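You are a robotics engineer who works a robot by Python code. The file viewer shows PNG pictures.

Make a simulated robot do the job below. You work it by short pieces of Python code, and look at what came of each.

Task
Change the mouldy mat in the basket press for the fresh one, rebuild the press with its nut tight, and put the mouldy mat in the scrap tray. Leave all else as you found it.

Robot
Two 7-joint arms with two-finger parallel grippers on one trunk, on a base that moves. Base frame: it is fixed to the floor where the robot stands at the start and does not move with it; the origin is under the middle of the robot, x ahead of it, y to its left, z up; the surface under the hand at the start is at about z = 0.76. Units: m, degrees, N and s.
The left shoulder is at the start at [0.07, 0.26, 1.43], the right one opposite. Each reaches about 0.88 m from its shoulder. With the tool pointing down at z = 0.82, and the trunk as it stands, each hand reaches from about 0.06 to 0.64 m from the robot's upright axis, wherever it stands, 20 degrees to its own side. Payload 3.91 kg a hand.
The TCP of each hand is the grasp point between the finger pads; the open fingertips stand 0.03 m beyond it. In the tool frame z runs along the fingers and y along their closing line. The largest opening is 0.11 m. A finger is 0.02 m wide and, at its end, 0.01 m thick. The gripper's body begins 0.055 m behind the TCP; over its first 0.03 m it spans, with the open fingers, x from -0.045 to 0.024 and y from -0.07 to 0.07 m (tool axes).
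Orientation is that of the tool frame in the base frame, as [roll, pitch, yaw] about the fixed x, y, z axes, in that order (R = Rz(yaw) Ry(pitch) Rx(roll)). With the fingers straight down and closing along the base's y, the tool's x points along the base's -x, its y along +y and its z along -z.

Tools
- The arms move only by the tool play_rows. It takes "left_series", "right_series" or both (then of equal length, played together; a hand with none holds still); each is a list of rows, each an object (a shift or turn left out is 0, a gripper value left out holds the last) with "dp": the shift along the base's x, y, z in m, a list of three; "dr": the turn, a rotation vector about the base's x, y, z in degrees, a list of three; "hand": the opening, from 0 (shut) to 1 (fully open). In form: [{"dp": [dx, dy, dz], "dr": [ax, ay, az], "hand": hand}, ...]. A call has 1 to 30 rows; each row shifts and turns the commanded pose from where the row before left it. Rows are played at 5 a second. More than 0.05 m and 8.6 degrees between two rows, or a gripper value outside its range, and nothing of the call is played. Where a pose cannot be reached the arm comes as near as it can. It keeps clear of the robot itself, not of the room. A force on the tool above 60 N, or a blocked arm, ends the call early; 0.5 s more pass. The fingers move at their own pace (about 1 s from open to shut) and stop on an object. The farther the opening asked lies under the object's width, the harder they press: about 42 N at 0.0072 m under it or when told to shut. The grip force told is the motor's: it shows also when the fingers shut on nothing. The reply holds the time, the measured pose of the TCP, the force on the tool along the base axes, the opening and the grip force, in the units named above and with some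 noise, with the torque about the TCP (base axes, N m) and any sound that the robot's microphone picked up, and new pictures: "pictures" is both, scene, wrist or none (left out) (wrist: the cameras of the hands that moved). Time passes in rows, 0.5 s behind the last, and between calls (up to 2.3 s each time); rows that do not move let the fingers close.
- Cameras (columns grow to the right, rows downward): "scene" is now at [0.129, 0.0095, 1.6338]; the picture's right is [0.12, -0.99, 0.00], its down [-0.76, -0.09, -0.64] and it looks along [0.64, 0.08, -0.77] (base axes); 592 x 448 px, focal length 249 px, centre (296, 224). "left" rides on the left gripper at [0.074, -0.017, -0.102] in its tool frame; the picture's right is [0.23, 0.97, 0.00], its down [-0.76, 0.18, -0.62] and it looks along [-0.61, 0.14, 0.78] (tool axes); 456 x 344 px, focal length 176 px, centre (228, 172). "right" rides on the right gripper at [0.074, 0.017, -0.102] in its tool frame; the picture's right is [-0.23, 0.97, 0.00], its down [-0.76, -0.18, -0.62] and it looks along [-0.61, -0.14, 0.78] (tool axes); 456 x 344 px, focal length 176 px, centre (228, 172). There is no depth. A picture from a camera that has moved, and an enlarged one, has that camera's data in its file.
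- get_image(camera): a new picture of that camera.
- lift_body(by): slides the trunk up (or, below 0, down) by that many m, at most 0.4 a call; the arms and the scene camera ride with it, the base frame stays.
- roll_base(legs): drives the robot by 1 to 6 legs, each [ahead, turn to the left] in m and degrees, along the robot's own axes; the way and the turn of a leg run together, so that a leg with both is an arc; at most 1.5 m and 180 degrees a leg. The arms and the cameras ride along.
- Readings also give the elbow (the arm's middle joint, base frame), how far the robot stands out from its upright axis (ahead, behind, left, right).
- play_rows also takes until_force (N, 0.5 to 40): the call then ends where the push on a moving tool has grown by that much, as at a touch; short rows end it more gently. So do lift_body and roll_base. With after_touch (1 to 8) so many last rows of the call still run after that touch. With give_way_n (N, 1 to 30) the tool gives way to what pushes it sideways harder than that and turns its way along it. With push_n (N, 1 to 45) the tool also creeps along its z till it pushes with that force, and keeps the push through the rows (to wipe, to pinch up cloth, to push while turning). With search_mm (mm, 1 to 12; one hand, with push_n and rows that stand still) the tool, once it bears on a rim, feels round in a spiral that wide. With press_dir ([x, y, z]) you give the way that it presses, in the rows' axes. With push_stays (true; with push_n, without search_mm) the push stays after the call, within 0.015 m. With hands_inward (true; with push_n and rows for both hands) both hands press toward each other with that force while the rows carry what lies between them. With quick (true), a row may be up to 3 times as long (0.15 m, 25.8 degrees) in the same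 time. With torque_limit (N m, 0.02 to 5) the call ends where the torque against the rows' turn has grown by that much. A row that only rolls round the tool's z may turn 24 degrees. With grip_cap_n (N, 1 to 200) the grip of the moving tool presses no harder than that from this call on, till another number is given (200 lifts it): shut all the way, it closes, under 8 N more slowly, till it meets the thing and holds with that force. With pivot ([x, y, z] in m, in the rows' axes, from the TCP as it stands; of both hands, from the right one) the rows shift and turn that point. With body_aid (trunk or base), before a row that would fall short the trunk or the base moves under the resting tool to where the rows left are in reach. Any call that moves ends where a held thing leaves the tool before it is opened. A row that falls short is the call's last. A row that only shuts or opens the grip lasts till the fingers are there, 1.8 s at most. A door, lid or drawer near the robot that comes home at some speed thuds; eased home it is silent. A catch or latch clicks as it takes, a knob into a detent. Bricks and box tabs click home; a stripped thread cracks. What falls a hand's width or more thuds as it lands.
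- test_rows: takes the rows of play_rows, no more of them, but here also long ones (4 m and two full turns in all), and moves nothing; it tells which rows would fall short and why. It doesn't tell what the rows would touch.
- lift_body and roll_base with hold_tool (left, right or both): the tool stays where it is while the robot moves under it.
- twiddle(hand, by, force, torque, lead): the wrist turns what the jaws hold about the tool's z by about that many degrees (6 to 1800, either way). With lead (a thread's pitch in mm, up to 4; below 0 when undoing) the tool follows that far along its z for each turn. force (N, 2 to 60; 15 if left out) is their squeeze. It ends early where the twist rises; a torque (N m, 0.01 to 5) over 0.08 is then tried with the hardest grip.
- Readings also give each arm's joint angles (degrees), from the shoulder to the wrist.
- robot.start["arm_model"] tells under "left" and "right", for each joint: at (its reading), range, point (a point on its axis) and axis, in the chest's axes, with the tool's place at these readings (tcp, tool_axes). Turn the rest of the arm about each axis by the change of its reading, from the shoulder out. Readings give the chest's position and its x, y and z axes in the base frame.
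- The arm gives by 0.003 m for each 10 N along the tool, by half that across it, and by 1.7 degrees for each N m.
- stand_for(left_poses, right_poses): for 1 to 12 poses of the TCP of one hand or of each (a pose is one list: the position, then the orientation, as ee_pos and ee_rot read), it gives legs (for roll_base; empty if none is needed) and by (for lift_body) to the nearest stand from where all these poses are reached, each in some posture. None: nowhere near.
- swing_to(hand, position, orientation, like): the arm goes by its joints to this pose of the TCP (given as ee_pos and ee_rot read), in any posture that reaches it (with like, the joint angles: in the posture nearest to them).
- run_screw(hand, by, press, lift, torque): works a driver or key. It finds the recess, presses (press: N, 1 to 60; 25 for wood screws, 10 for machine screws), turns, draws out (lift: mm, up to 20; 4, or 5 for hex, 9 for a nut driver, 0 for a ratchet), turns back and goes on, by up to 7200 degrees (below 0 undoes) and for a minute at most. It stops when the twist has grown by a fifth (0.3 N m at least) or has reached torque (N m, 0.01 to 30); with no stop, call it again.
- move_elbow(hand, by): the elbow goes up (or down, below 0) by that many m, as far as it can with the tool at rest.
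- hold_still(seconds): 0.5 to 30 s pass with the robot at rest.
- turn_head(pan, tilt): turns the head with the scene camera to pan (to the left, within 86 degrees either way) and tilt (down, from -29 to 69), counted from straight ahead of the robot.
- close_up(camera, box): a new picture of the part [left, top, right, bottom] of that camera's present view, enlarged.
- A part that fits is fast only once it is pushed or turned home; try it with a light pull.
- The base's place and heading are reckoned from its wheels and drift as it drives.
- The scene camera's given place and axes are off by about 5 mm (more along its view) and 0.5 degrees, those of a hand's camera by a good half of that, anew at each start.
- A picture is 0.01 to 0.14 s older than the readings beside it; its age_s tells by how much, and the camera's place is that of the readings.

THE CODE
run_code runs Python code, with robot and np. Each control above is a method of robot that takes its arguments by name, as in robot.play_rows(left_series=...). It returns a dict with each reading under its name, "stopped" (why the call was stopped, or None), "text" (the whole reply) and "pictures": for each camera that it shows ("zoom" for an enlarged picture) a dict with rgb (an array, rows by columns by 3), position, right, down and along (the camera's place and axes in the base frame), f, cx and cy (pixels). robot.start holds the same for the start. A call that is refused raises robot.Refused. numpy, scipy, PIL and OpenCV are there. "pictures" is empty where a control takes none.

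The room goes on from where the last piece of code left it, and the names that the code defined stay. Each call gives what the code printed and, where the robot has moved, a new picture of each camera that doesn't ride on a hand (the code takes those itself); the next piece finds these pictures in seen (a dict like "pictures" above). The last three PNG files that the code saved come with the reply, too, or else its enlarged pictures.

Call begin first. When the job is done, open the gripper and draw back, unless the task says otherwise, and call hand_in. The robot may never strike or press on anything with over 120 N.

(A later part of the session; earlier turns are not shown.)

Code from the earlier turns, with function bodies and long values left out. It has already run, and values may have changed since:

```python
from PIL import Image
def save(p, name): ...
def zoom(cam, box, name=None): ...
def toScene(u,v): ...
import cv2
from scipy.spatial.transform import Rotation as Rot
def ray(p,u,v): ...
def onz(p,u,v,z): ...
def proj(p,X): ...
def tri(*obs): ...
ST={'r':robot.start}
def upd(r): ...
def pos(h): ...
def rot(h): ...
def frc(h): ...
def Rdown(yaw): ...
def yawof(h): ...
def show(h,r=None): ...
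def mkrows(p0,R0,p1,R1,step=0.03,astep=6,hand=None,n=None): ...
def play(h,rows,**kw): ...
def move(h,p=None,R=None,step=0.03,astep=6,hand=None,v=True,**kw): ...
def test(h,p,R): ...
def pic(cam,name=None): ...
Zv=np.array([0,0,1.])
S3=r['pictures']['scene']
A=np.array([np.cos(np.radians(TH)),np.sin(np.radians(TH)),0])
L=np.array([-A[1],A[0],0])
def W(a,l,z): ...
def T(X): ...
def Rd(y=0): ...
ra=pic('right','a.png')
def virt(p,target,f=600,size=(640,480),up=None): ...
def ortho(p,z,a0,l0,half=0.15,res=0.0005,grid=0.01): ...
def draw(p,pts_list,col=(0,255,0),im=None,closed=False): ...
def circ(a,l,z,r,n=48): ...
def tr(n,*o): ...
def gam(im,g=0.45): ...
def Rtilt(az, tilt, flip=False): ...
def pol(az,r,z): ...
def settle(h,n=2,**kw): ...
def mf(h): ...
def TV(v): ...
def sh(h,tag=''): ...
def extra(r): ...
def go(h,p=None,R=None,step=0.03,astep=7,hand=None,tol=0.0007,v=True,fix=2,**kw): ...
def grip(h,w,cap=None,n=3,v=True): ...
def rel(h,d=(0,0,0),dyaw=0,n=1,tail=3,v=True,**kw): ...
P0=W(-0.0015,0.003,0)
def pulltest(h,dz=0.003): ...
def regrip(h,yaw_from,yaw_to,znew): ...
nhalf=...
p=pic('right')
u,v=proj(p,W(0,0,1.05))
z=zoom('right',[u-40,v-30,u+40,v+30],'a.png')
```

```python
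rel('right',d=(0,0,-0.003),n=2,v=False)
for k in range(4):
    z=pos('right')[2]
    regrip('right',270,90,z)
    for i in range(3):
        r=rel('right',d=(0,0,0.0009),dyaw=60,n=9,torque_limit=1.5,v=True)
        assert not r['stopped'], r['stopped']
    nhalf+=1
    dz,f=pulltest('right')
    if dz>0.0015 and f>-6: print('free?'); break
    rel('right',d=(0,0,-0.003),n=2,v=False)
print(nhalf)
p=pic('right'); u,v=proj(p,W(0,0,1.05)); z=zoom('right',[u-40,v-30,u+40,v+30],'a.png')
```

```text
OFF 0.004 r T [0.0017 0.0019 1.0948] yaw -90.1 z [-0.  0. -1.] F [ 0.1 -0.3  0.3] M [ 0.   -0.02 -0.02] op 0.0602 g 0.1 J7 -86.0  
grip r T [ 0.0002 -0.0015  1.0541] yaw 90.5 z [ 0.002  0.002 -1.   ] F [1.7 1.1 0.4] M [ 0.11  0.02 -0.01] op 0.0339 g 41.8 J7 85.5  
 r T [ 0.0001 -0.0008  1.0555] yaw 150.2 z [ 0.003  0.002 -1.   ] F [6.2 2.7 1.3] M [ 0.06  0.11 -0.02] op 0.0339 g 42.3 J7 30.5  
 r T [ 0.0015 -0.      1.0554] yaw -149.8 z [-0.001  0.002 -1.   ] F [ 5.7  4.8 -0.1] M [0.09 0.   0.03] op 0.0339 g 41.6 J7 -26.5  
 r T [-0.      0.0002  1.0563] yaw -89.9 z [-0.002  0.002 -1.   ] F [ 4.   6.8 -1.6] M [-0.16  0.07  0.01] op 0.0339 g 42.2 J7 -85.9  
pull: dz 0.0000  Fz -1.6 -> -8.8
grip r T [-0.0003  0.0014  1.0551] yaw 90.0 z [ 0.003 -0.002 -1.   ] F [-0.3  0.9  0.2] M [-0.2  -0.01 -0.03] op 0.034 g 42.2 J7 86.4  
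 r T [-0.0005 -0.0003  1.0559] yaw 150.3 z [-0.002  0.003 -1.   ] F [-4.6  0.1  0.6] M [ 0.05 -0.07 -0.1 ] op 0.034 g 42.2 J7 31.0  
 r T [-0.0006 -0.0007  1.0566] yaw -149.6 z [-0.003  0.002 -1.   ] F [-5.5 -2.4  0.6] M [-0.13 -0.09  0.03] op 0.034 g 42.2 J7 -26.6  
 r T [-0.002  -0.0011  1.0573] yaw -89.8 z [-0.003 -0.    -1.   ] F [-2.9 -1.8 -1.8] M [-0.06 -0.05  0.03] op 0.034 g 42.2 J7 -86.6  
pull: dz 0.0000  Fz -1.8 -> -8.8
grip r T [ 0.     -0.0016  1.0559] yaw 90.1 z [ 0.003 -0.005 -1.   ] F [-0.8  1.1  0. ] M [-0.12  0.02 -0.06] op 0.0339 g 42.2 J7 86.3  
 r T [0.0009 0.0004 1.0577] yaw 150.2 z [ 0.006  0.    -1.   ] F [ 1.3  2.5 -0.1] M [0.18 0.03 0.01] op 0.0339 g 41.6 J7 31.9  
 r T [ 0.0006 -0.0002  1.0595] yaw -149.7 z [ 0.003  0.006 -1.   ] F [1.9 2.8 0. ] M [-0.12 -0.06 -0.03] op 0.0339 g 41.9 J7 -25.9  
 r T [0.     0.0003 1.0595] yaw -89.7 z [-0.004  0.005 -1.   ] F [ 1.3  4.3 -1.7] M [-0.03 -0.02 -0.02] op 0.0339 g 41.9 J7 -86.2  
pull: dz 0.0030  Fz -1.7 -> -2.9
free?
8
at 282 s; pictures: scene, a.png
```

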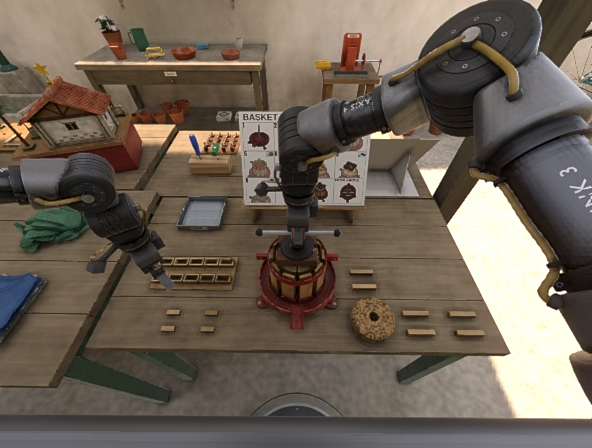

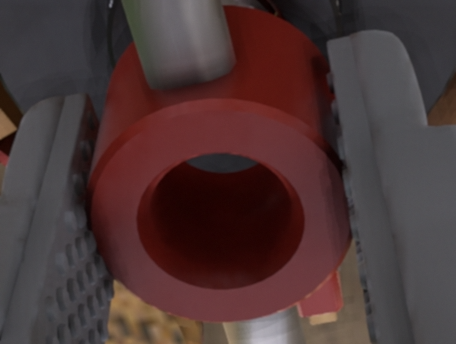

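```python
NUT_FREE=T(pos('right')); print(NUT_FREE)
rel('right',d=(0,0,0.04),n=6,until_force=10)
p=pic('right'); u,v=proj(p,W(0,0,1.02)); z=zoom('right',[u-40,v-30,u+40,v+30],'b.png')
def omap(p,z,a0,a1,l0,l1,res=0.001,grid=0.1,lab=True):
    na=int((a1-a0)/res); nl=int((l1-l0)/res); ii,jj=np.mgrid[0:na,0:nl]
    X=P0+(a1-ii*res)[...,None]*A+(l1-jj*res)[...,None]*L+z*Zv
    uv=proj(p,X).astype(np.float32)
    im=cv2.remap(p['rgb'],uv[...,0],uv[...,1],cv2.INTER_CUBIC)
    if grid:
        ov=im.copy()
        for a in np.arange(np.ceil(a0/grid-1e-6),np.floor(a1/grid+1e-6)+1)*grid:
            y=int(round((a1-a)/res)); cv2.line(ov,(0,y),(nl,y),(0,255,255),1); cv2.putText(im,'%.2f'%a,(2,y-2),0,0.38,(255,255,0),1); cv2.putText(ov,'%.2f'%a,(2,y-2),0,0.38,(255,255,0),1)
        for l in np.arange(np.ceil(l0/grid-1e-6),np.floor(l1/grid+1e-6)+1)*grid:
            x=int(round((l1-l)/res)); cv2.line(ov,(x,0),(x,na),(0,255,255),1); cv2.putText(im,'%.2f'%l,(x+2,12),0,0.38,(255,255,0),1); cv2.putText(ov,'%.2f'%l,(x+2,12),0,0.38,(255,255,0),1)
        im=cv2.addWeighted(im,0.7,ov,0.3,0)
    return im
Image.fromarray(omap(S3,0.76,-0.26,0.48,-0.66,0.66)).save('a.png')
```

```text
[-0.0007 -0.0019  1.0625]
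 r T [ 0.0002 -0.0012  1.104 ] yaw -89.9 z [-0.005  0.005 -1.   ] F [-0.  -0.2 -2.9] M [ 0.01  0.03 -0.01] op 0.0339 g 41.7 J7 -85.9
at 285 s; pictures: scene, b.png, a.png
```

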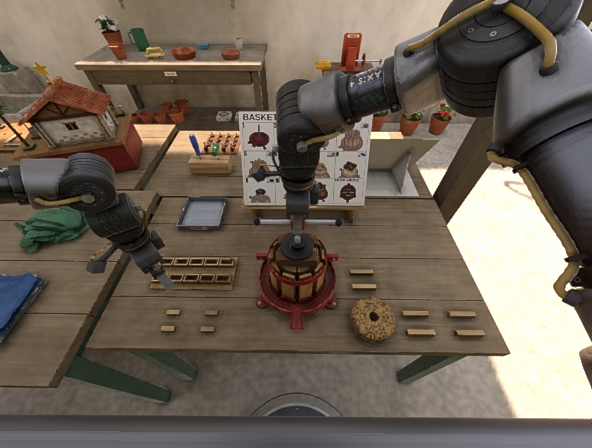

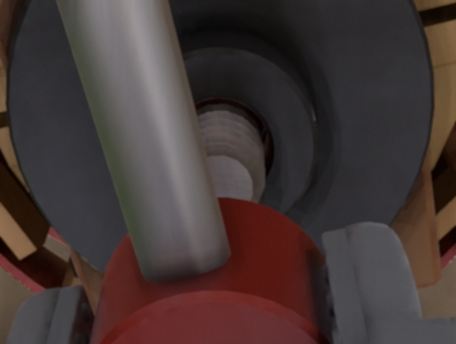

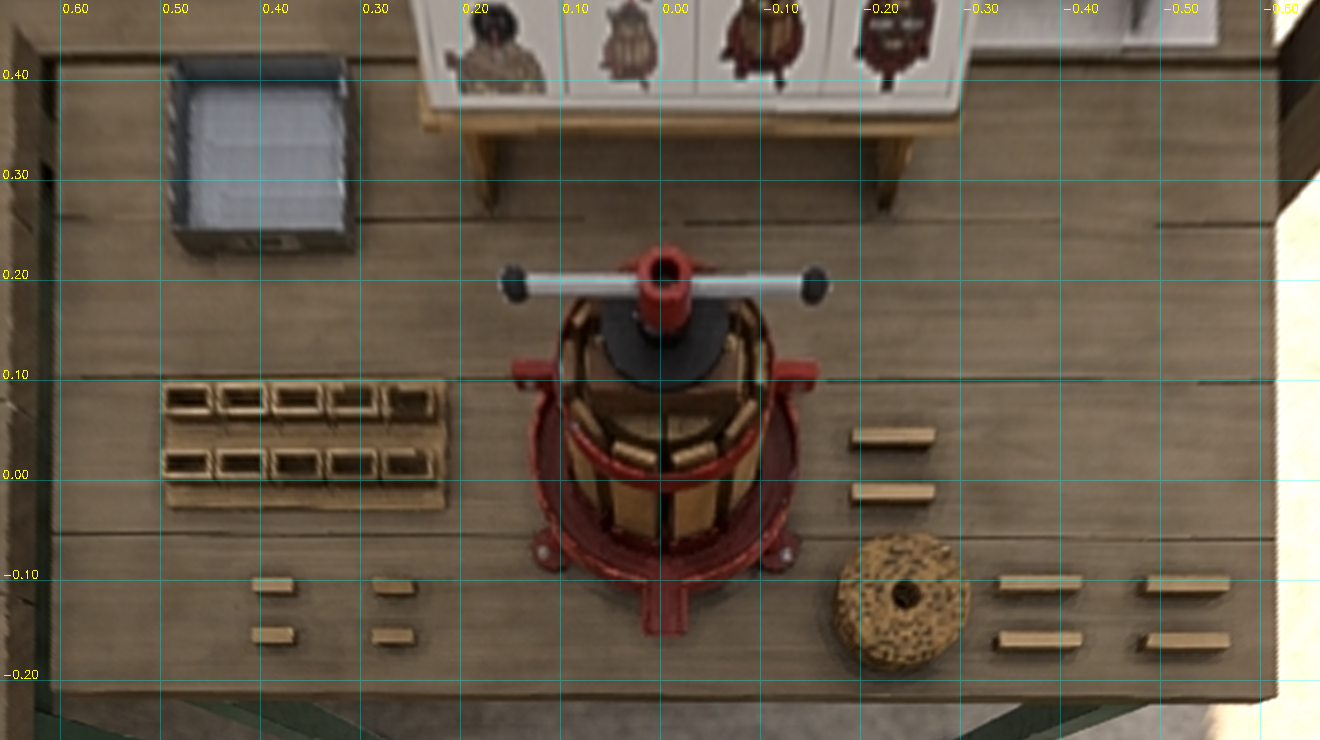

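```python
def down(h,dz,f=4,step=0.004,v=True,**kw):
    n=max(1,int(np.ceil(abs(dz)/step)))
    r=play(h,[{'dp':[0,0,float(-dz/n)]} for i in range(n)],until_force=f,**kw)
    st=r['stopped']; settle(h,3)
    if v: sh(h,'down '+str(st))
    return st
go('right',W(0.0,-0.30,1.10),Rd(240),fix=0)
go('right',W(0.02,-0.54,0.95),Rd(180),fix=0)
go('right',W(0.02,-0.54,0.82),Rd(180))
down('right',0.035,f=5)
```

```text
r T [-0.0025 -0.2998  1.0991] yaw -120.1 z [-0.    -0.004 -1.   ] F [ 0.  -0.2 -2.9] M [0.01 0.03 0.  ] op 0.0339 g 41.7 J7 -84.3  
 r T [ 0.021  -0.5372  0.951 ] yaw -179.9 z [ 0.003 -0.005 -1.   ] F [-0.1 -0.6 -3.1] M [-0.03 -0.04 -0.05] op 0.0339 g 42.0 J7 -69.6  
 r T [ 0.0219 -0.5396  0.8219] yaw 179.7 z [-0.003  0.    -1.   ] F [ 0.  -0.2 -3.1] M [-0.02  0.02 -0.01] op 0.0339 g 42.1 J7 -72.2  
down stopped in row 9 (right hand): the force on the tool changed by as much as was asked; the commanded pose now lies on the row's line, as far along as the tool got r T [ 0.0213 -0.5392  0.7957] yaw -180.0 z [ 0.003  0.    -1.   ] F [-0.   0.2 -2.2] M [ 0.02 -0.04  0.03] op 0.0339 g 42.3 J7 -72.9
at 297 s; pictures: scene
```

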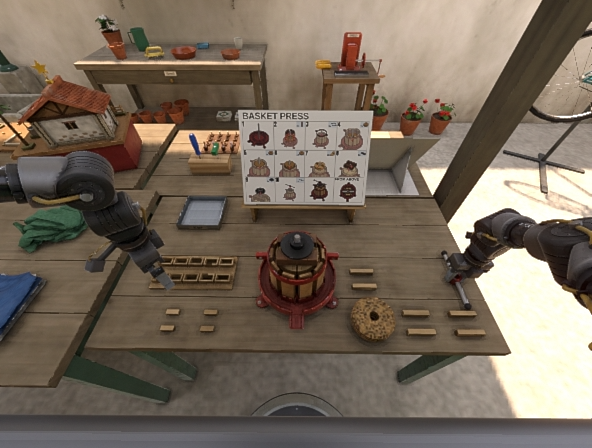

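```python
rel('right',d=(0,0,-0.001))
NUT_PLACE=(pos('right'),rot('right'))
grip('right',0.06)
rel('right',d=(0,0,0.08),n=4)
p=pic('right','a.png')
go('right',W(0.0,-0.3,1.08),Rd(135),fix=0)
go('right',W(0.0,0.0,1.09),Rd(90))
p=pic('right'); u,v=proj(p,W(0,0,1.0)); z=zoom('right',[u-60,v-45,u+60,v+45])
Image.fromarray(draw(z,[circ(0,0,1.007,0.019),circ(0,0,0.992,0.045),circ(0,0,1.023,0.008)])).save('b.png')
```

```text
r T [ 0.0213 -0.5393  0.7957] yaw -180.0 z [ 0.003  0.002 -1.   ] F [-0.3 -0.   0.5] M [ 0.05 -0.02  0.03] op 0.0339 g 41.5 J7 -73.0  
grip r T [ 0.0215 -0.5388  0.7937] yaw -180.0 z [ 0.003  0.002 -1.   ] F [-0.1  0.1  0.2] M [-0.01 -0.02 -0.03] op 0.0601 g 0.1 J7 -73.0  
 r T [ 0.0215 -0.5368  0.8736] yaw -180.0 z [ 0.003  0.002 -1.   ] F [ 0.1  0.2 -0.2] M [-0.04  0.02  0.01] op 0.0601 g 0.2 J7 -71.5  
 r T [-0.0001 -0.3009  1.0813] yaw 134.9 z [-0.001 -0.004 -1.   ] F [-0.  0. -0.] M [ 0.03  0.01 -0.02] op 0.0601 g 0.1 J7 18.7  
 r T [-0.0004  0.0014  1.0891] yaw 90.1 z [-0.002 -0.    -1.   ] F [ 0.1 -0.  -0.2] M [ 0.04  0.01 -0.02] op 0.0601 g 0.1 J7 86.6
at 308 s; pictures: scene, a.png, b.png
```

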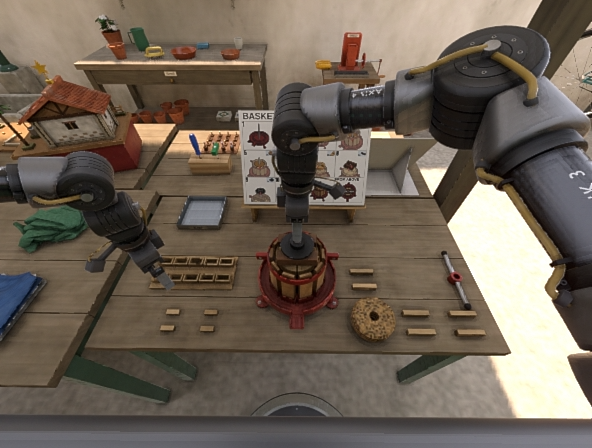

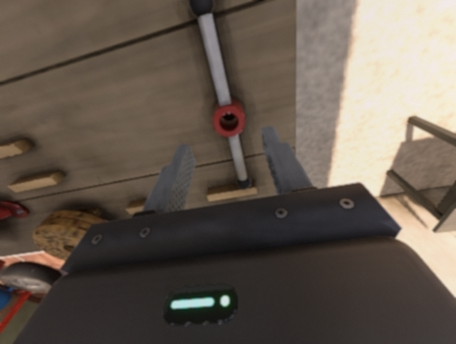

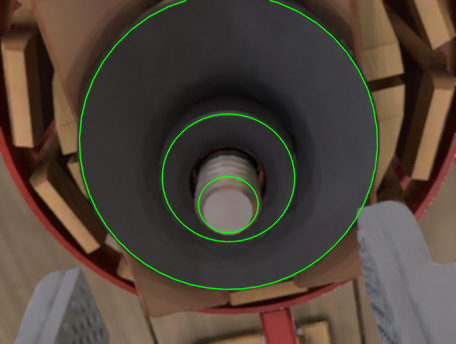

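```python
r=go('right',W(0,0,1.025),Rd(90),step=0.01,until_force=6)
grip('right',0.0,cap=30,n=4)
PLATE_PICK=T(pos('right'))
rel('right',d=(0,0,0.06),n=10,until_force=15)
p=pic('right'); u,v=proj(p,W(0,0,0.99)); z=zoom('right',[u-90,v-67,u+90,v+67],'a.png')
```

```text
r T [-0.0011 -0.0003  1.0255] yaw 90.2 z [-0.002 -0.    -1.   ] F [0.  0.  0.2] M [-0.04  0.02 -0.01] op 0.0601 g 0.0 J7 85.4  
grip r T [-0.002   0.0001  1.0249] yaw 90.2 z [ 0.  0. -1.] F [-0.2 -0.2 -0. ] M [-0.03 -0.07  0.01] op 0.0382 g 25.2 J7 85.4  
 r T [ 0.0003 -0.0019  1.086 ] yaw 90.2 z [-0.002 -0.    -1.   ] F [ 0.1 -0.4 -4.5] M [-0.01 -0.01  0.01] op 0.0382 g 25.1 J7 86.6
at 319 s; pictures: scene, a.png
```

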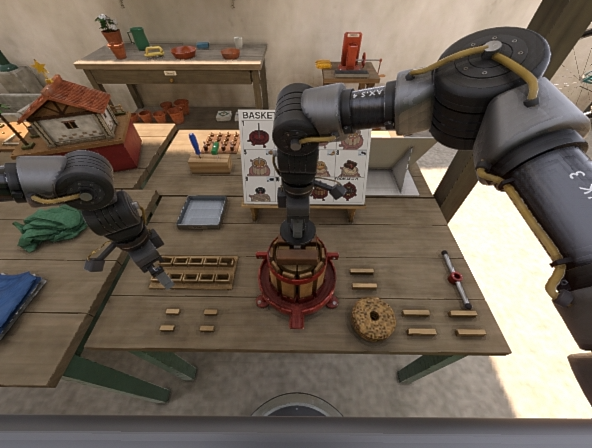

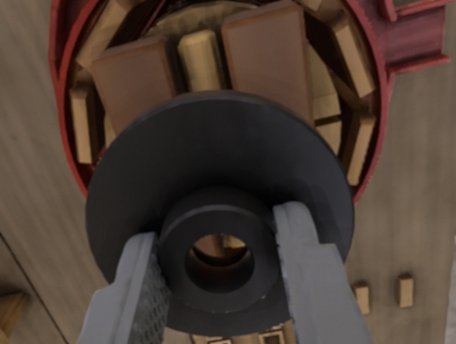

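```python
grip('right',0.0,cap=200,v=False)
Image.fromarray(np.vstack([omap(ra,0.78,-0.22,0.08,-0.62,-0.12,res=0.0005,grid=0.05),omap(seen['scene'],0.78,-0.22,0.08,-0.62,-0.12,res=0.0005,grid=0.05)])).save('a.png')
```

```text
at 320 s; pictures: scene, a.png
```

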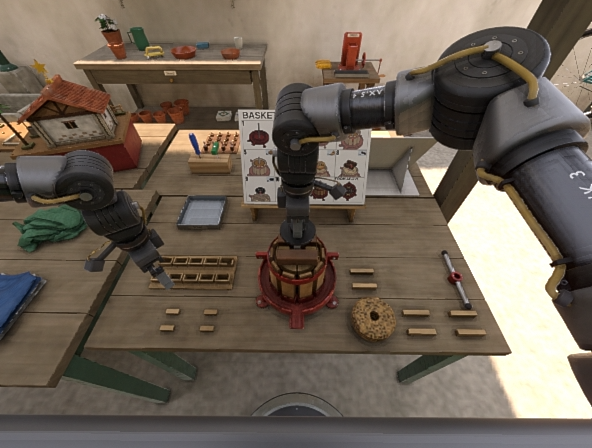

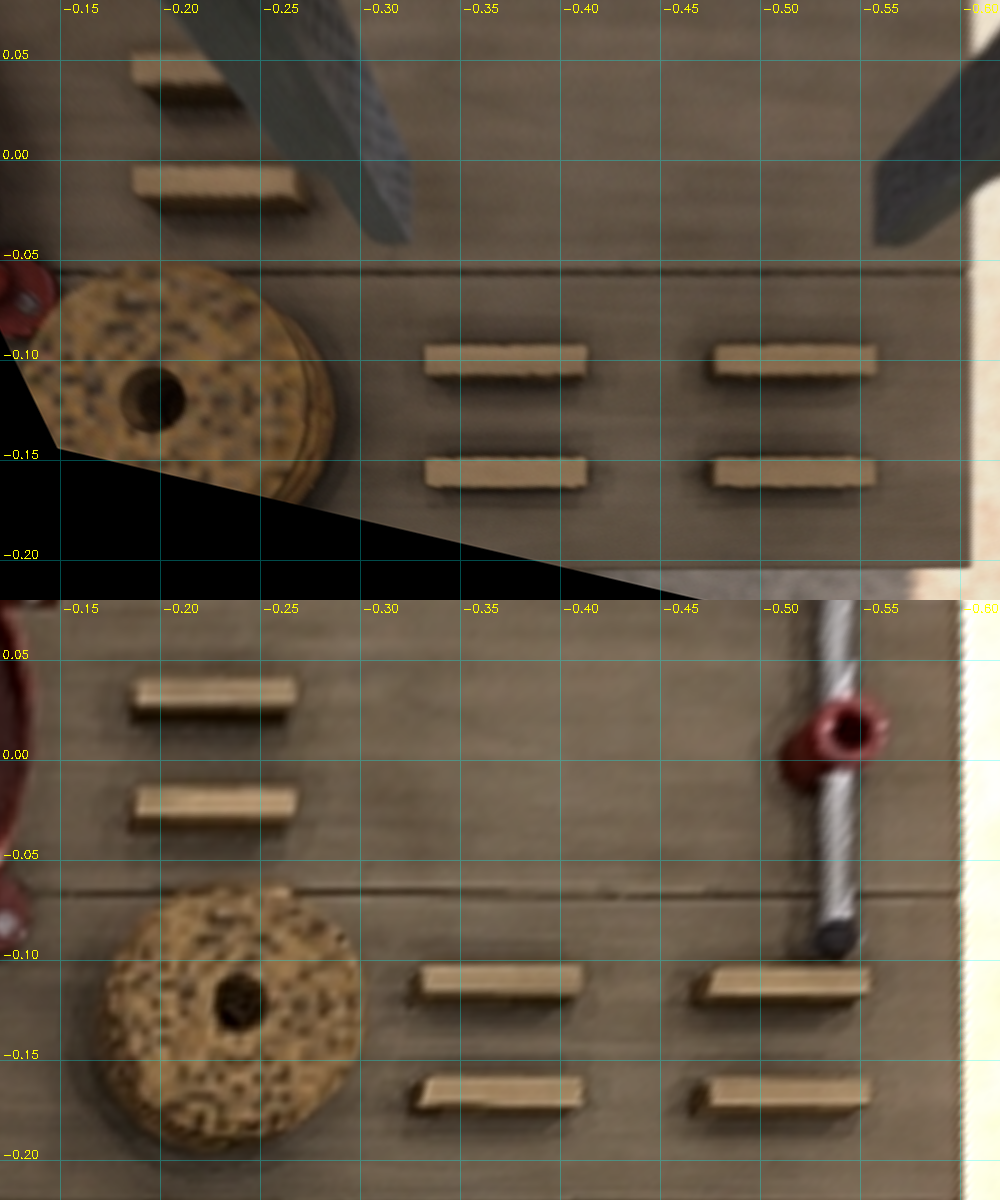

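```python
go('right',W(-0.05,-0.3,1.08),Rd(90),fix=0,v=False)
go('right',W(-0.131,-0.497,0.92),Rd(60),fix=0,v=False)
go('right',W(-0.131,-0.497,0.84),Rd(60))
down('right',0.035,f=6)
rel('right',d=(0,0,-0.001))
PLATE_PLACE=(pos('right'),rot('right'))
grip('right',0.06)
rel('right',d=(0,0,0.1),n=4)
go('right',W(-0.05,-0.3,1.08),Rd(90),fix=0,v=False)
go('right',W(0,0,1.09),Rd(90))
pr=pic('right'); u,v=proj(pr,W(0,0,0.98)); prz=zoom('right',[u-100,v-75,u+100,v+75],'a.png')
Image.fromarray(omap(prz,0.986,-0.1,0.1,-0.1,0.1,res=0.00025,grid=0.02)).save('b.png')
```

```text
OFF 0.004 r T [-0.1333 -0.497   0.9236] yaw 60.1 z [-0.001  0.002 -1.   ] F [ 0.1 -0.2 -5.1] M [-0.02 -0.    0.01] op 0.038 g 41.6 J7 64.7  
OFF 0.005 r T [-0.1328 -0.5007  0.8377] yaw 60.0 z [-0.002  0.003 -1.   ] F [ 0.3 -0.  -4.6] M [-0.01 -0.01  0.  ] op 0.038 g 41.6 J7 60.0  
down stopped in row 7 (right hand): the force on the tool changed by as much as was asked; the commanded pose now lies on the row's line, as far along as the tool got r T [-0.1316 -0.4985  0.8213] yaw 60.0 z [-0.002  0.003 -1.   ] F [-0.1  0.2 -4.7] M [0.   0.01 0.03] op 0.038 g 41.8 J7 59.2  
 r T [-0.1313 -0.4987  0.821 ] yaw 60.0 z [-0.001  0.002 -1.   ] F [-0.3  0.4 -3.2] M [-0.07 -0.03  0.01] op 0.038 g 42.0 J7 59.1  
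grip r T [-0.1322 -0.4989  0.8199] yaw 60.0 z [-0.001  0.002 -1.   ] F [-0.   0.1 -0. ] M [-0.02  0.03 -0.03] op 0.0599 g 0.1 J7 59.0  
 r T [-0.1302 -0.4985  0.9184] yaw 60.0 z [-0.001  0.002 -1.   ] F [ 0.2 -0.1  0.2] M [ 0.01  0.02 -0.01] op 0.0599 g 0.1 J7 63.1  
 r T [ 0.0003 -0.0013  1.0899] yaw 89.8 z [-0.002  0.002 -1.   ] F [0.1 0.2 0. ] M [ 0.01  0.01 -0.03] op 0.0599 g 0.0 J7 87.7
at 343 s; pictures: scene, a.png, b.png
```

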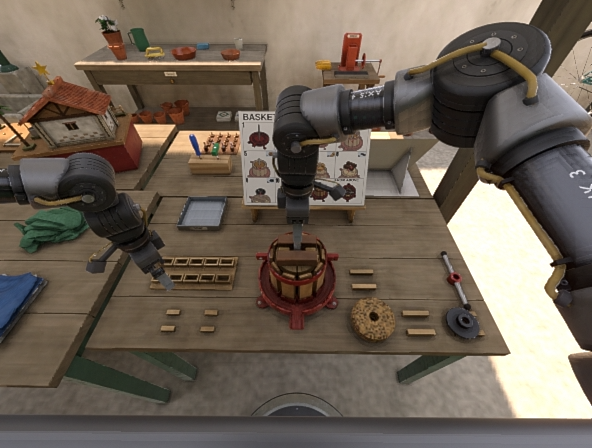

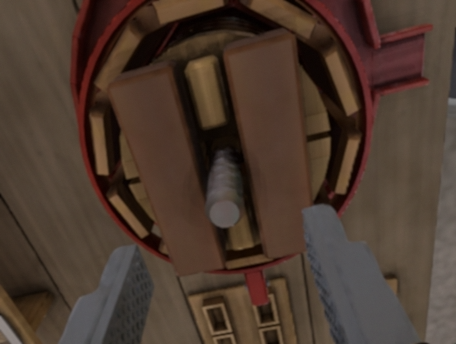

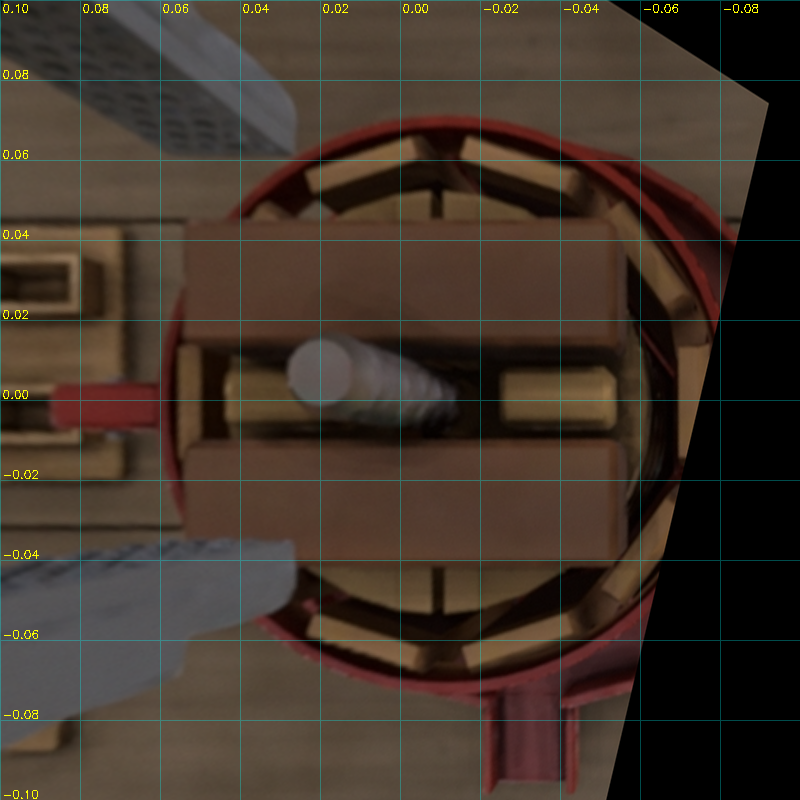

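```python
def snap(h,X,half=38):
    p=pic(h); u,v=proj(p,X)
    u=float(np.clip(u,half,456-half)); v=float(np.clip(v,half*344/456,344-half*344/456))
    z=zoom(h,[u-half,v-half*344/456,u+half,v+half*344/456]); z['tp']=pos(h); z['tR']=rot(h); z['h']=h
    return z
SP=W(0,0,1.026)
CV={'right':[],'left':[]}
for y,zz in [(90,1.07),(180,1.07),(270,1.07),(270,1.15),(180,1.15),(90,1.15)]:
    go('right',W(0,0,zz),Rd(y),astep=8,fix=0,v=False); CV['right'].append(snap('right',SP))
go('right',W(-0.03,-0.36,1.03),Rd(90),fix=0,v=False)
go('left',W(0,0.15,1.12),Rd(-90),fix=0,v=False,hand=0.06/0.11)
for y,zz in [(-90,1.07),(-180,1.07),(-270,1.07),(-270,1.15),(-180,1.15),(-90,1.15)]:
    go('left',W(0,0,zz),Rd(y),astep=8,fix=0,v=False); CV['left'].append(snap('left',SP))
def mosaic(ims,nc=3):
    ims=list(ims)
    while len(ims)%nc: ims.append(np.zeros_like(ims[0]))
    return np.vstack([np.hstack(ims[i:i+nc]) for i in range(0,len(ims),nc)])
Image.fromarray(mosaic([z['rgb'] for z in CV['right']])).save('a.png')
Image.fromarray(mosaic([z['rgb'] for z in CV['left']])).save('b.png')
```

```text
at 380 s; pictures: scene, a.png, b.png
```

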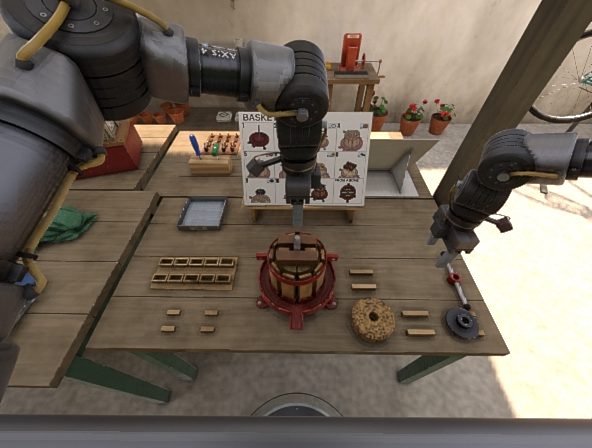

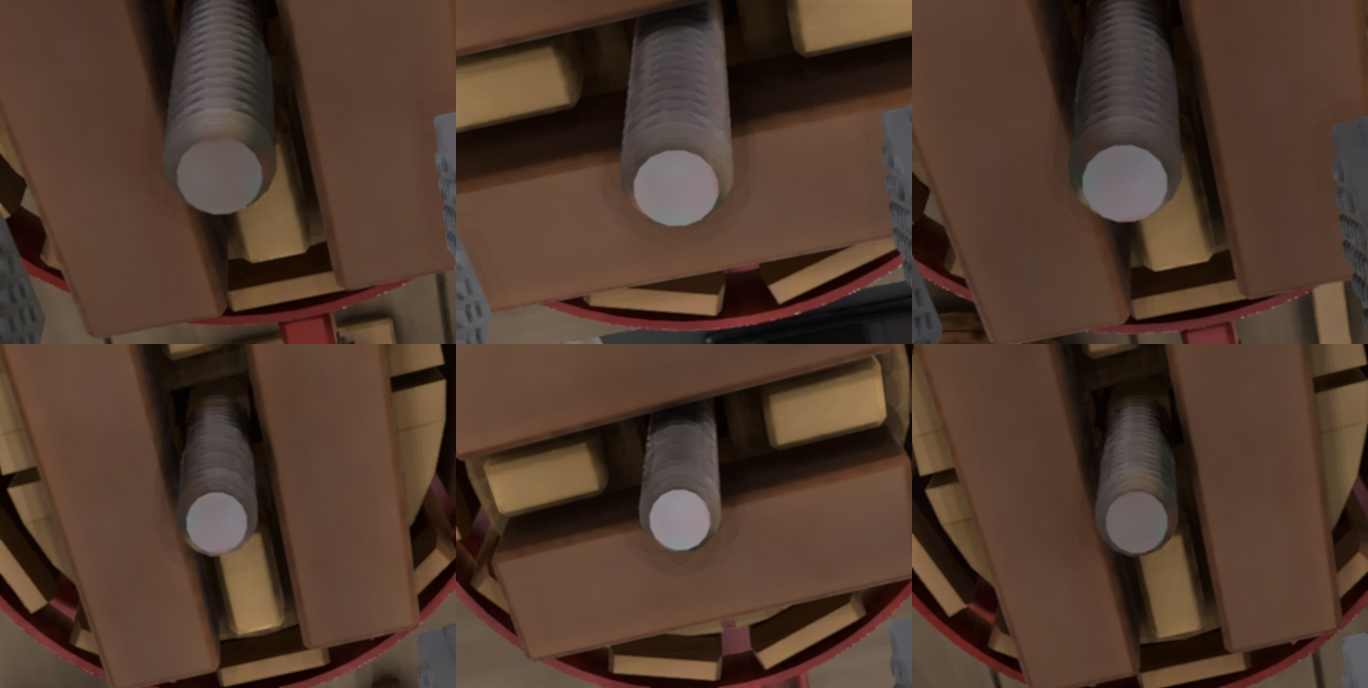

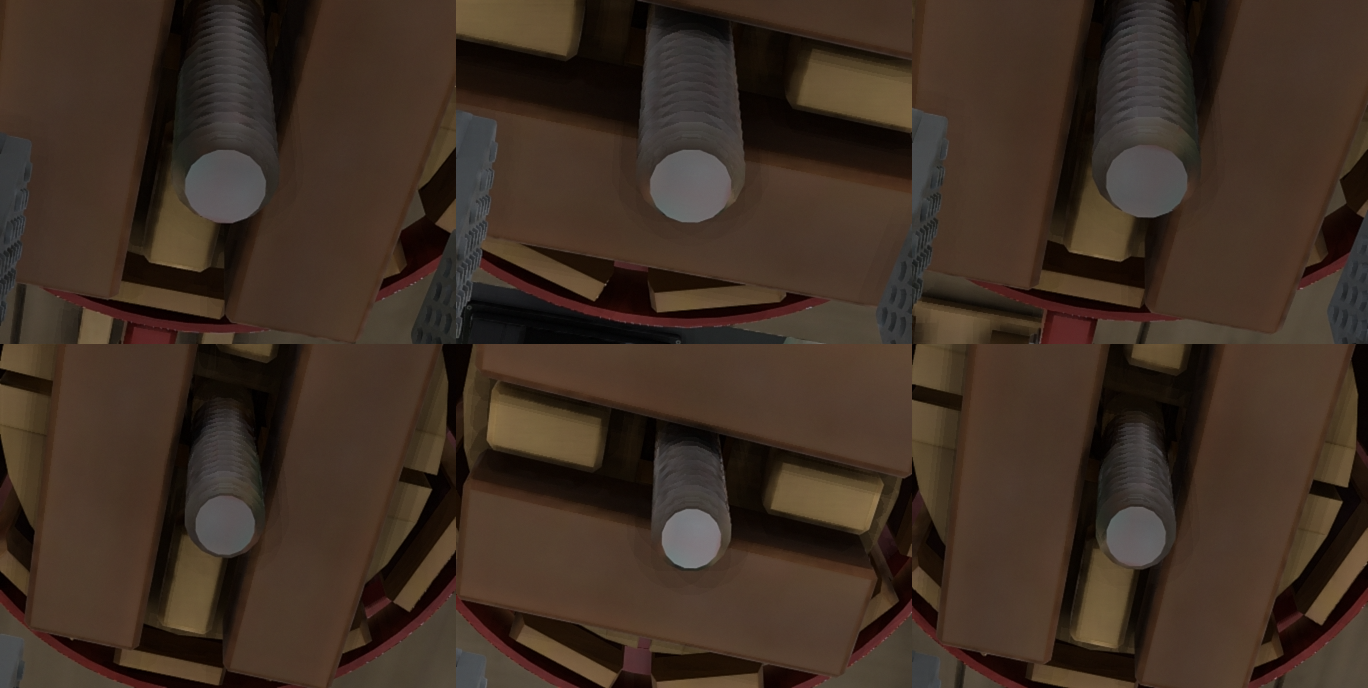

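```python
from scipy.optimize import least_squares
UV={'right':[(219.5,177),(220,188),(213,183),(217,178.5),(223.5,176),(224.5,178.5)],
    'left':[(225,186),(234.5,185.5),(234.5,181),(225,181),(235.5,194),(222.5,193)]}
CAL={}
def corr(p,x,tR):
    q=dict(p); dR=tR*Rot.from_rotvec(x[:3])*tR.inv()
    for k in ('right','down','along'): q[k]=dR.apply(np.array(p[k],float))
    q['position']=np.array(p['position'],float)+tR.apply(x[3:6]); return q
for h in ('right','left'):
    def res(x):
        X=W(*x[6:9]); o=[]
        for z,uv in zip(CV[h],UV[h]):
            q=corr(z,x[:6],z['tR']); d=np.linalg.norm(X-q['position'])
            o+=list((proj(q,X)-uv)/q['f']*d/0.0007)
        return np.r_[o,x[:3]/0.005,x[3:6]/0.002,(x[8]-1.025)/0.003]
    s=least_squares(res,np.r_[np.zeros(6),0,0,1.026]); CAL[h]=s.x[:6]
    print(h,np.degrees(s.x[:3]),s.x[3:6],s.x[6:],s.fun[:12].round(1))
def pic(cam,name=None):
    p=robot.get_image(camera=cam)['pictures'][cam]
    if cam in CAL: p=corr(p,CAL[cam],rot(cam))
    if name: save(p,name)
    return p
def zoom(cam,box,name=None):
    p=robot.close_up(camera=cam,box=[float(b) for b in box])['pictures']['zoom']
    if cam in CAL: p=corr(p,CAL[cam],rot(cam))
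    if name: save(p,name)
    return p
```

```text
right [-0.0022 -0.0235 -0.0412] [0.0003 0.0016 0.0008] [-0.0006 -0.0002  1.0268] [ 0.5  0.4 -0.  -0.8  0.2 -0.2  0.4  0.  -0.4  1.3 -0.4 -0.9]
left [-0.0233  0.3992  0.0032] [ 0.0022 -0.0007 -0.0005] [-0.0004 -0.0012  1.0239] [-0.3  1.3  0.1  0.7 -0.6 -0.6  1.6  0.2 -1.2 -1.4  0.4 -0.3]
at 380 s; pictures: none, as the robot has not moved
```

```python
P0=W(-0.0005,-0.0007,0)
go('left',W(0,0.0,1.10),Rd(-90),fix=0)
z=snap('left',W(0,0,0.98),half=100); TOPV=z
a_=gam(omap(z,0.986,-0.1,0.1,-0.1,0.1,res=0.00025,grid=0.02),0.7)
Image.fromarray(a_).save('a.png')
go('left',W(-0.05,0.30,1.05),Rd(-45),fix=0,v=False)
go('left',W(-0.04,0.38,0.95),Rd(0),fix=0,hand=1)
LV=pic('left','c.png')
Image.fromarray(gam(omap(LV,0.78,-0.22,0.15,0.15,0.63,res=0.0005,grid=0.05),0.7)).save('b.png')
```

```text
l T [0.0005 0.0007 1.1001] yaw -90.2 z [-0.002 -0.005 -1.   ] F [ 0.3 -0.2 -0.2] M [-0.04  0.02  0.01] op 0.0603 g 0.2 J7 86.1  
 l T [-0.0407  0.3809  0.9509] yaw 0.1 z [-0.     0.002 -1.   ] F [ 0.1  0.2 -0.1] M [ 0.01 -0.01  0.  ] op 0.1099 g 0.0 J7 139.1
at 386 s; pictures: scene, a.png, c.png, b.png
```

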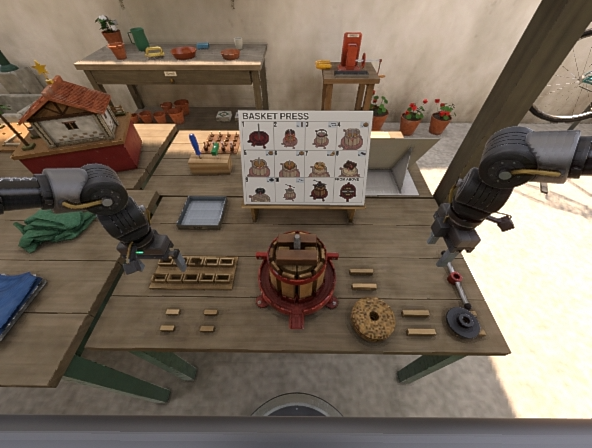

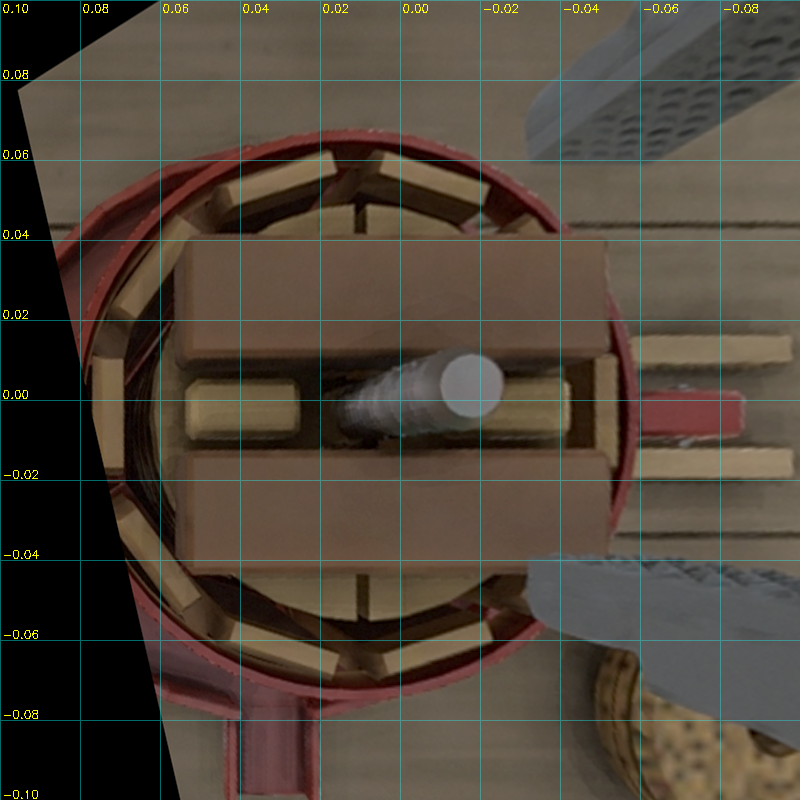

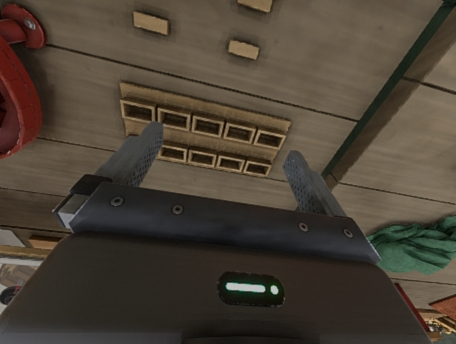

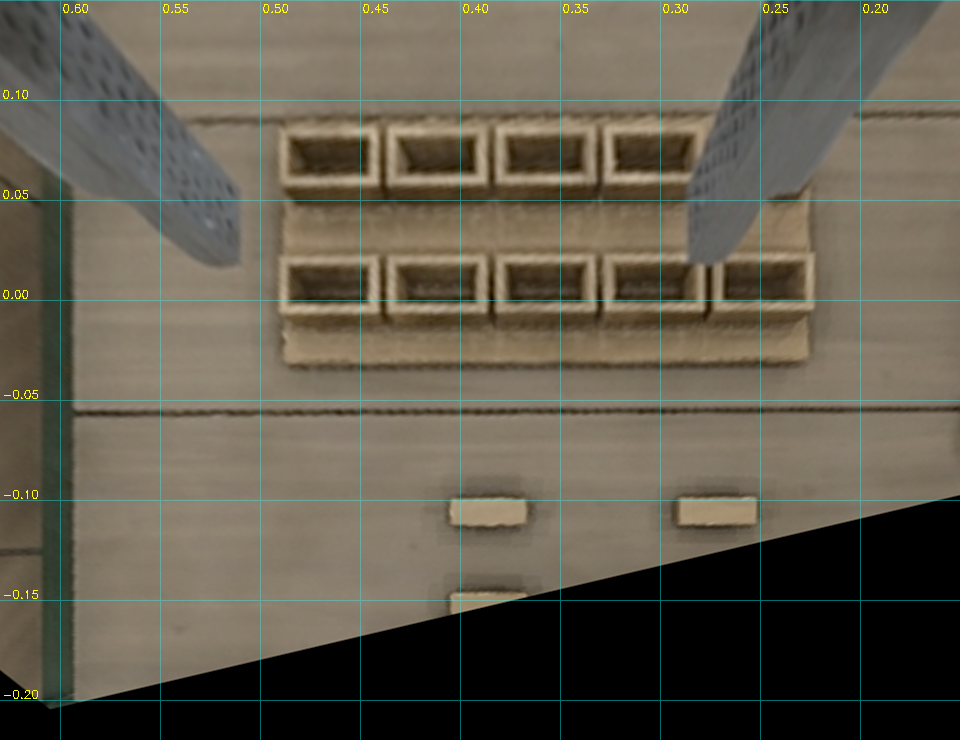

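```python
BLK={}
def pick_block(name,a):
    h='left'
    go(h,W(a,0.12,1.09),Rd(-90),fix=0,v=False,hand=0.043/0.11)
    go(h,W(a,0.023,1.07),Rd(-90),fix=0,v=False)
    go(h,W(a,0.023,1.03),Rd(-90),step=0.01,until_force=5)
    r=go(h,W(a,0.023,1.0065),Rd(-90),step=0.005,until_force=4,fix=1)
    assert not r['stopped']
    grip(h,0.0,cap=25,n=4); BLK[name]={'pick':T(pos(h))}
    rel(h,d=(0,0,0.085),n=8,until_force=8)
pick_block('front',-0.028)
p=pic('left','a.png')
```

```text
l T [-0.0296  0.0237  1.0296] yaw -89.7 z [ 0.003  0.004 -1.   ] F [ 0.2  0.2 -0. ] M [0.   0.   0.02] op 0.0426 g 0.1 J7 91.2  
 l T [-0.0274  0.0227  1.0059] yaw -90.3 z [-0.007 -0.005 -1.   ] F [-0.1 -0.1  0. ] M [-0.02  0.01  0.02] op 0.0426 g 0.1 J7 89.0  
grip l T [-0.0272  0.023   1.0062] yaw -90.3 z [-0.009 -0.003 -1.   ] F [-0.2 -0.1  0.1] M [0.02 0.03 0.  ] op 0.0313 g 24.4 J7 88.9  
 l T [-0.0281  0.024   1.0905] yaw -90.3 z [-0.009 -0.003 -1.   ] F [-0.   0.1 -0.8] M [ 0.03  0.01 -0.02] op 0.0313 g 24.8 J7 91.2
at 404 s; pictures: scene, a.png
```

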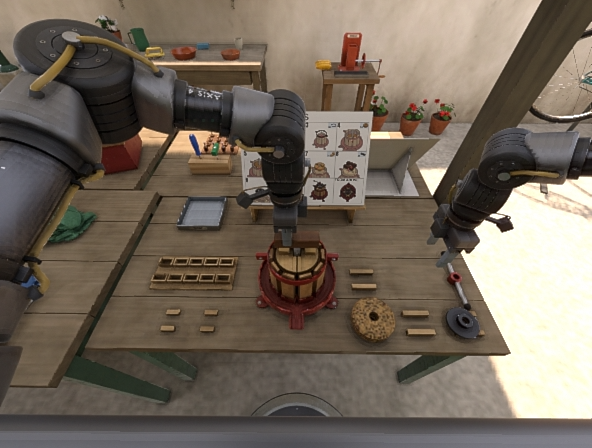

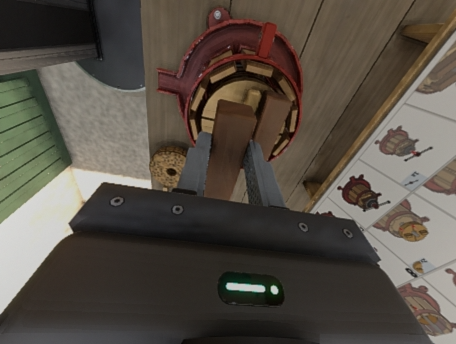

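```python
def place_block(name,l):
    h='left'
    go(h,W(-0.08,0.28,1.06),Rd(-60),fix=0,v=False)
    go(h,W(-0.145,l,0.90),Rd(0),fix=0,v=False)
    go(h,W(-0.145,l,0.83),Rd(0),v=False,fix=1)
    st=down(h,0.03,f=3); assert st
    rel(h,d=(0,0,-0.0007),v=False)
    BLK[name]['place']=(pos(h),rot(h))
    grip(h,0.05,v=False)
    rel(h,d=(0,0,0.1),n=4,v=False)
    BLK[name]['img']=pic(h)
    go(h,W(-0.08,0.28,1.06),Rd(-60),fix=0,v=False)
place_block('front',0.55)
pick_block('rear',0.026)
assert 0.028<ST['r']['left_opening']<0.034
place_block('rear',0.48)
save(BLK['rear']['img'],'a.png')
go('left',W(0,0.0,1.08),Rd(-90),fix=0,hand=0.08/0.11)
z=snap('left',W(0,0,0.96),half=100); TOPV2=z
Image.fromarray(gam(omap(z,0.955,-0.12,0.12,-0.12,0.12,res=0.00025,grid=0.02),0.7)).save('b.png')
```

```text
down stopped in row 6 (left hand): the force on the tool changed by as much as was asked; the commanded pose now lies on the row's line, as far along as the tool got l T [-0.1445  0.5491  0.8147] yaw -0.2 z [ 0.004  0.003 -1.   ] F [-0.  -0.   0.7] M [-0.03 -0.01  0.  ] op 0.0312 g 24.6 J7 109.5  
 l T [0.026  0.0231 1.0294] yaw -89.8 z [-0.002 -0.    -1.   ] F [ 0.3 -0.1 -0.2] M [-0.01  0.03  0.04] op 0.0431 g 0.0 J7 79.6  
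 l T [0.0259 0.0252 1.0063] yaw -89.8 z [-0.     0.002 -1.   ] F [-0.   0.1  0.3] M [ 0.01 -0.    0.07] op 0.0431 g 0.0 J7 78.6  
grip l T [0.0255 0.0255 1.0063] yaw -89.9 z [ 0.005  0.002 -1.   ] F [-0.1 -0.2  0.3] M [-0.    0.03 -0.01] op 0.031 g 22.8 J7 79.0  
 l T [0.0248 0.024  1.0915] yaw -89.9 z [ 0.005  0.002 -1.   ] F [-0.3 -0.  -0.8] M [ 0.03  0.01 -0.02] op 0.031 g 23.1 J7 80.6  
down stopped in row 6 (left hand): the force on the tool changed by as much as was asked; the commanded pose now lies on the row's line, as far along as the tool got l T [-0.145   0.4799  0.8147] yaw 0.1 z [-0.  0. -1.] F [-0.3  0.2 -0.1] M [-0.01 -0.01  0.  ] op 0.031 g 22.9 J7 119.4  
 l T [0.0007 0.0001 1.0787] yaw -90.1 z [-0.003 -0.003 -1.   ] F [ 0.2 -0.3  0. ] M [-0.02  0.04 -0.01] op 0.0803 g 0.1 J7 84.6
at 457 s; pictures: scene, a.png, b.png
```

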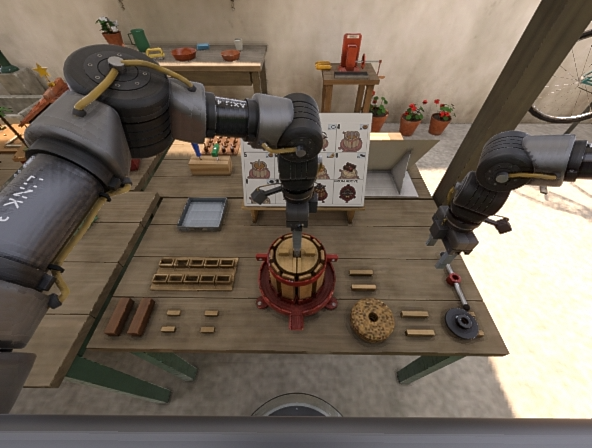

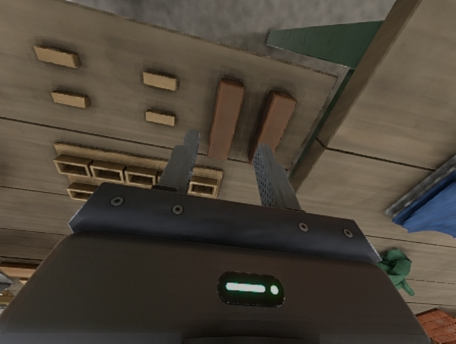

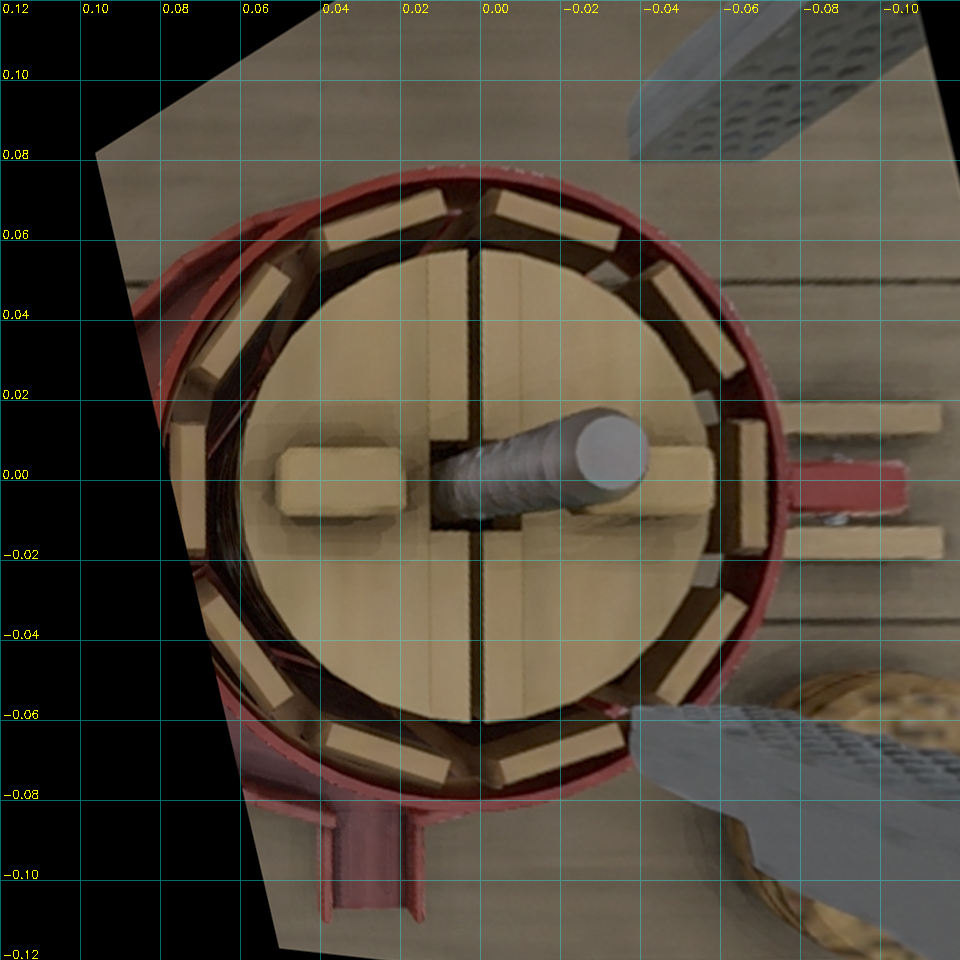

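```python
LID={}
def pick_lid(h,s):
    R=Rd(-90*s)
    go(h,W(0,0.12*s,1.08),R,fix=0,v=False,hand=0.035/0.11)
    go(h,W(0,0.034*s,1.07),R,fix=0,v=False)
    go(h,W(0,0.034*s,1.015),R,step=0.01,until_force=5,v=False)
    r=go(h,W(0,0.034*s,0.986),R,step=0.005,until_force=4,fix=1)
    assert not r['stopped']
    grip(h,0.0,cap=25,n=4); LID[h]={'pick':T(pos(h))}
    rel(h,d=(0,0,0.04),n=8,until_force=8)
    rel(h,d=(0,0.03*s,0.05),n=4,until_force=8)
def place_lid(h,s,a,l):
    R=Rd(-90*s)
    go(h,W(-0.08,0.26*s,1.04),R,fix=0,v=False)
    go(h,W(a,l,0.90),R,fix=0,v=False)
    go(h,W(a,l,0.85),R,v=False,fix=1)
    st=down(h,0.04,f=3); assert st
    rel(h,d=(0,0,-0.0007),v=False)
    LID[h]['place']=(pos(h),rot(h))
    grip(h,0.04,v=False)
    rel(h,d=(0,0,0.1),n=4,v=False)
    LID[h]['img']=pic(h)
pick_lid('left',1)
assert 0.012<ST['r']['left_opening']<0.02
place_lid('left',1,-0.129,0.392)
pick_lid('right',-1)
assert 0.012<ST['r']['right_opening']<0.02
place_lid('right',-1,-0.129,-0.385)
Image.fromarray(np.hstack([LID[h]['img']['rgb'] for h in ('left','right')])).save('a.png')
```

```text
l T [-0.0004  0.0338  0.9856] yaw -90.2 z [-0.    -0.002 -1.   ] F [ 0.1 -0.1 -0.2] M [0.03 0.01 0.  ] op 0.0352 g 0.1 J7 81.9  
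grip l T [0.0004 0.0332 0.9871] yaw -90.2 z [-0.    -0.002 -1.   ] F [-0.2 -0.1  0.6] M [ 0.01 -0.03  0.  ] op 0.0157 g 24.4 J7 81.9  
 l T [-0.0002  0.034   1.0254] yaw -90.2 z [-0.    -0.002 -1.   ] F [ 0.1 -0.2 -0.9] M [-0.03 -0.    0.01] op 0.0157 g 24.3 J7 83.2  
 l T [-0.0003  0.0637  1.077 ] yaw -90.3 z [-0.    -0.002 -1.   ] F [ 0.2  0.3 -0.6] M [ 0.01 -0.01  0.03] op 0.0157 g 24.5 J7 83.9  
down stopped in row 7 (left hand): the force on the tool changed by as much as was asked; the commanded pose now lies on the row's line, as far along as the tool got l T [-0.1283  0.391   0.8285] yaw -90.2 z [ 0.003 -0.005 -1.   ] F [ 0.1 -0.1 -1. ] M [-0.02  0.01 -0.03] op 0.0157 g 24.3 J7 44.8  
 r T [-0.0014 -0.0336  0.9873] yaw 89.7 z [-0.003  0.    -1.   ] F [-0.2  0.3  0.4] M [-0.04 -0.03  0.02] op 0.035 g 0.1 J7 83.8  
grip r T [-0.0001 -0.0333  0.9885] yaw 89.7 z [-0.003 -0.002 -1.   ] F [ 0.  -0.2  0.4] M [-0.03  0.03  0.02] op 0.0152 g 24.5 J7 83.7  
 r T [ 0.0019 -0.0339  1.0273] yaw 89.7 z [-0.003 -0.002 -1.   ] F [ 0.1 -0.4 -0.8] M [ 0.03  0.01 -0.05] op 0.0152 g 24.5 J7 84.9  
 r T [ 0.0011 -0.0633  1.0757] yaw 89.7 z [-0.003 -0.002 -1.   ] F [ 0.2  0.1 -0.8] M [ 0.01  0.03 -0.01] op 0.0152 g 24.4 J7 85.4  
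down stopped in row 5 (right hand): the force on the tool changed by as much as was asked; the commanded pose now lies on the row's line, as far along as the tool got r T [-0.1282 -0.3841  0.8375] yaw 90.1 z [ 0.002  0.    -1.   ] F [0.5 0.2 0.6] M [ 0.   -0.03 -0.01] op 0.0152 g 24.5 J7 50.6
at 519 s; pictures: scene, a.png
```

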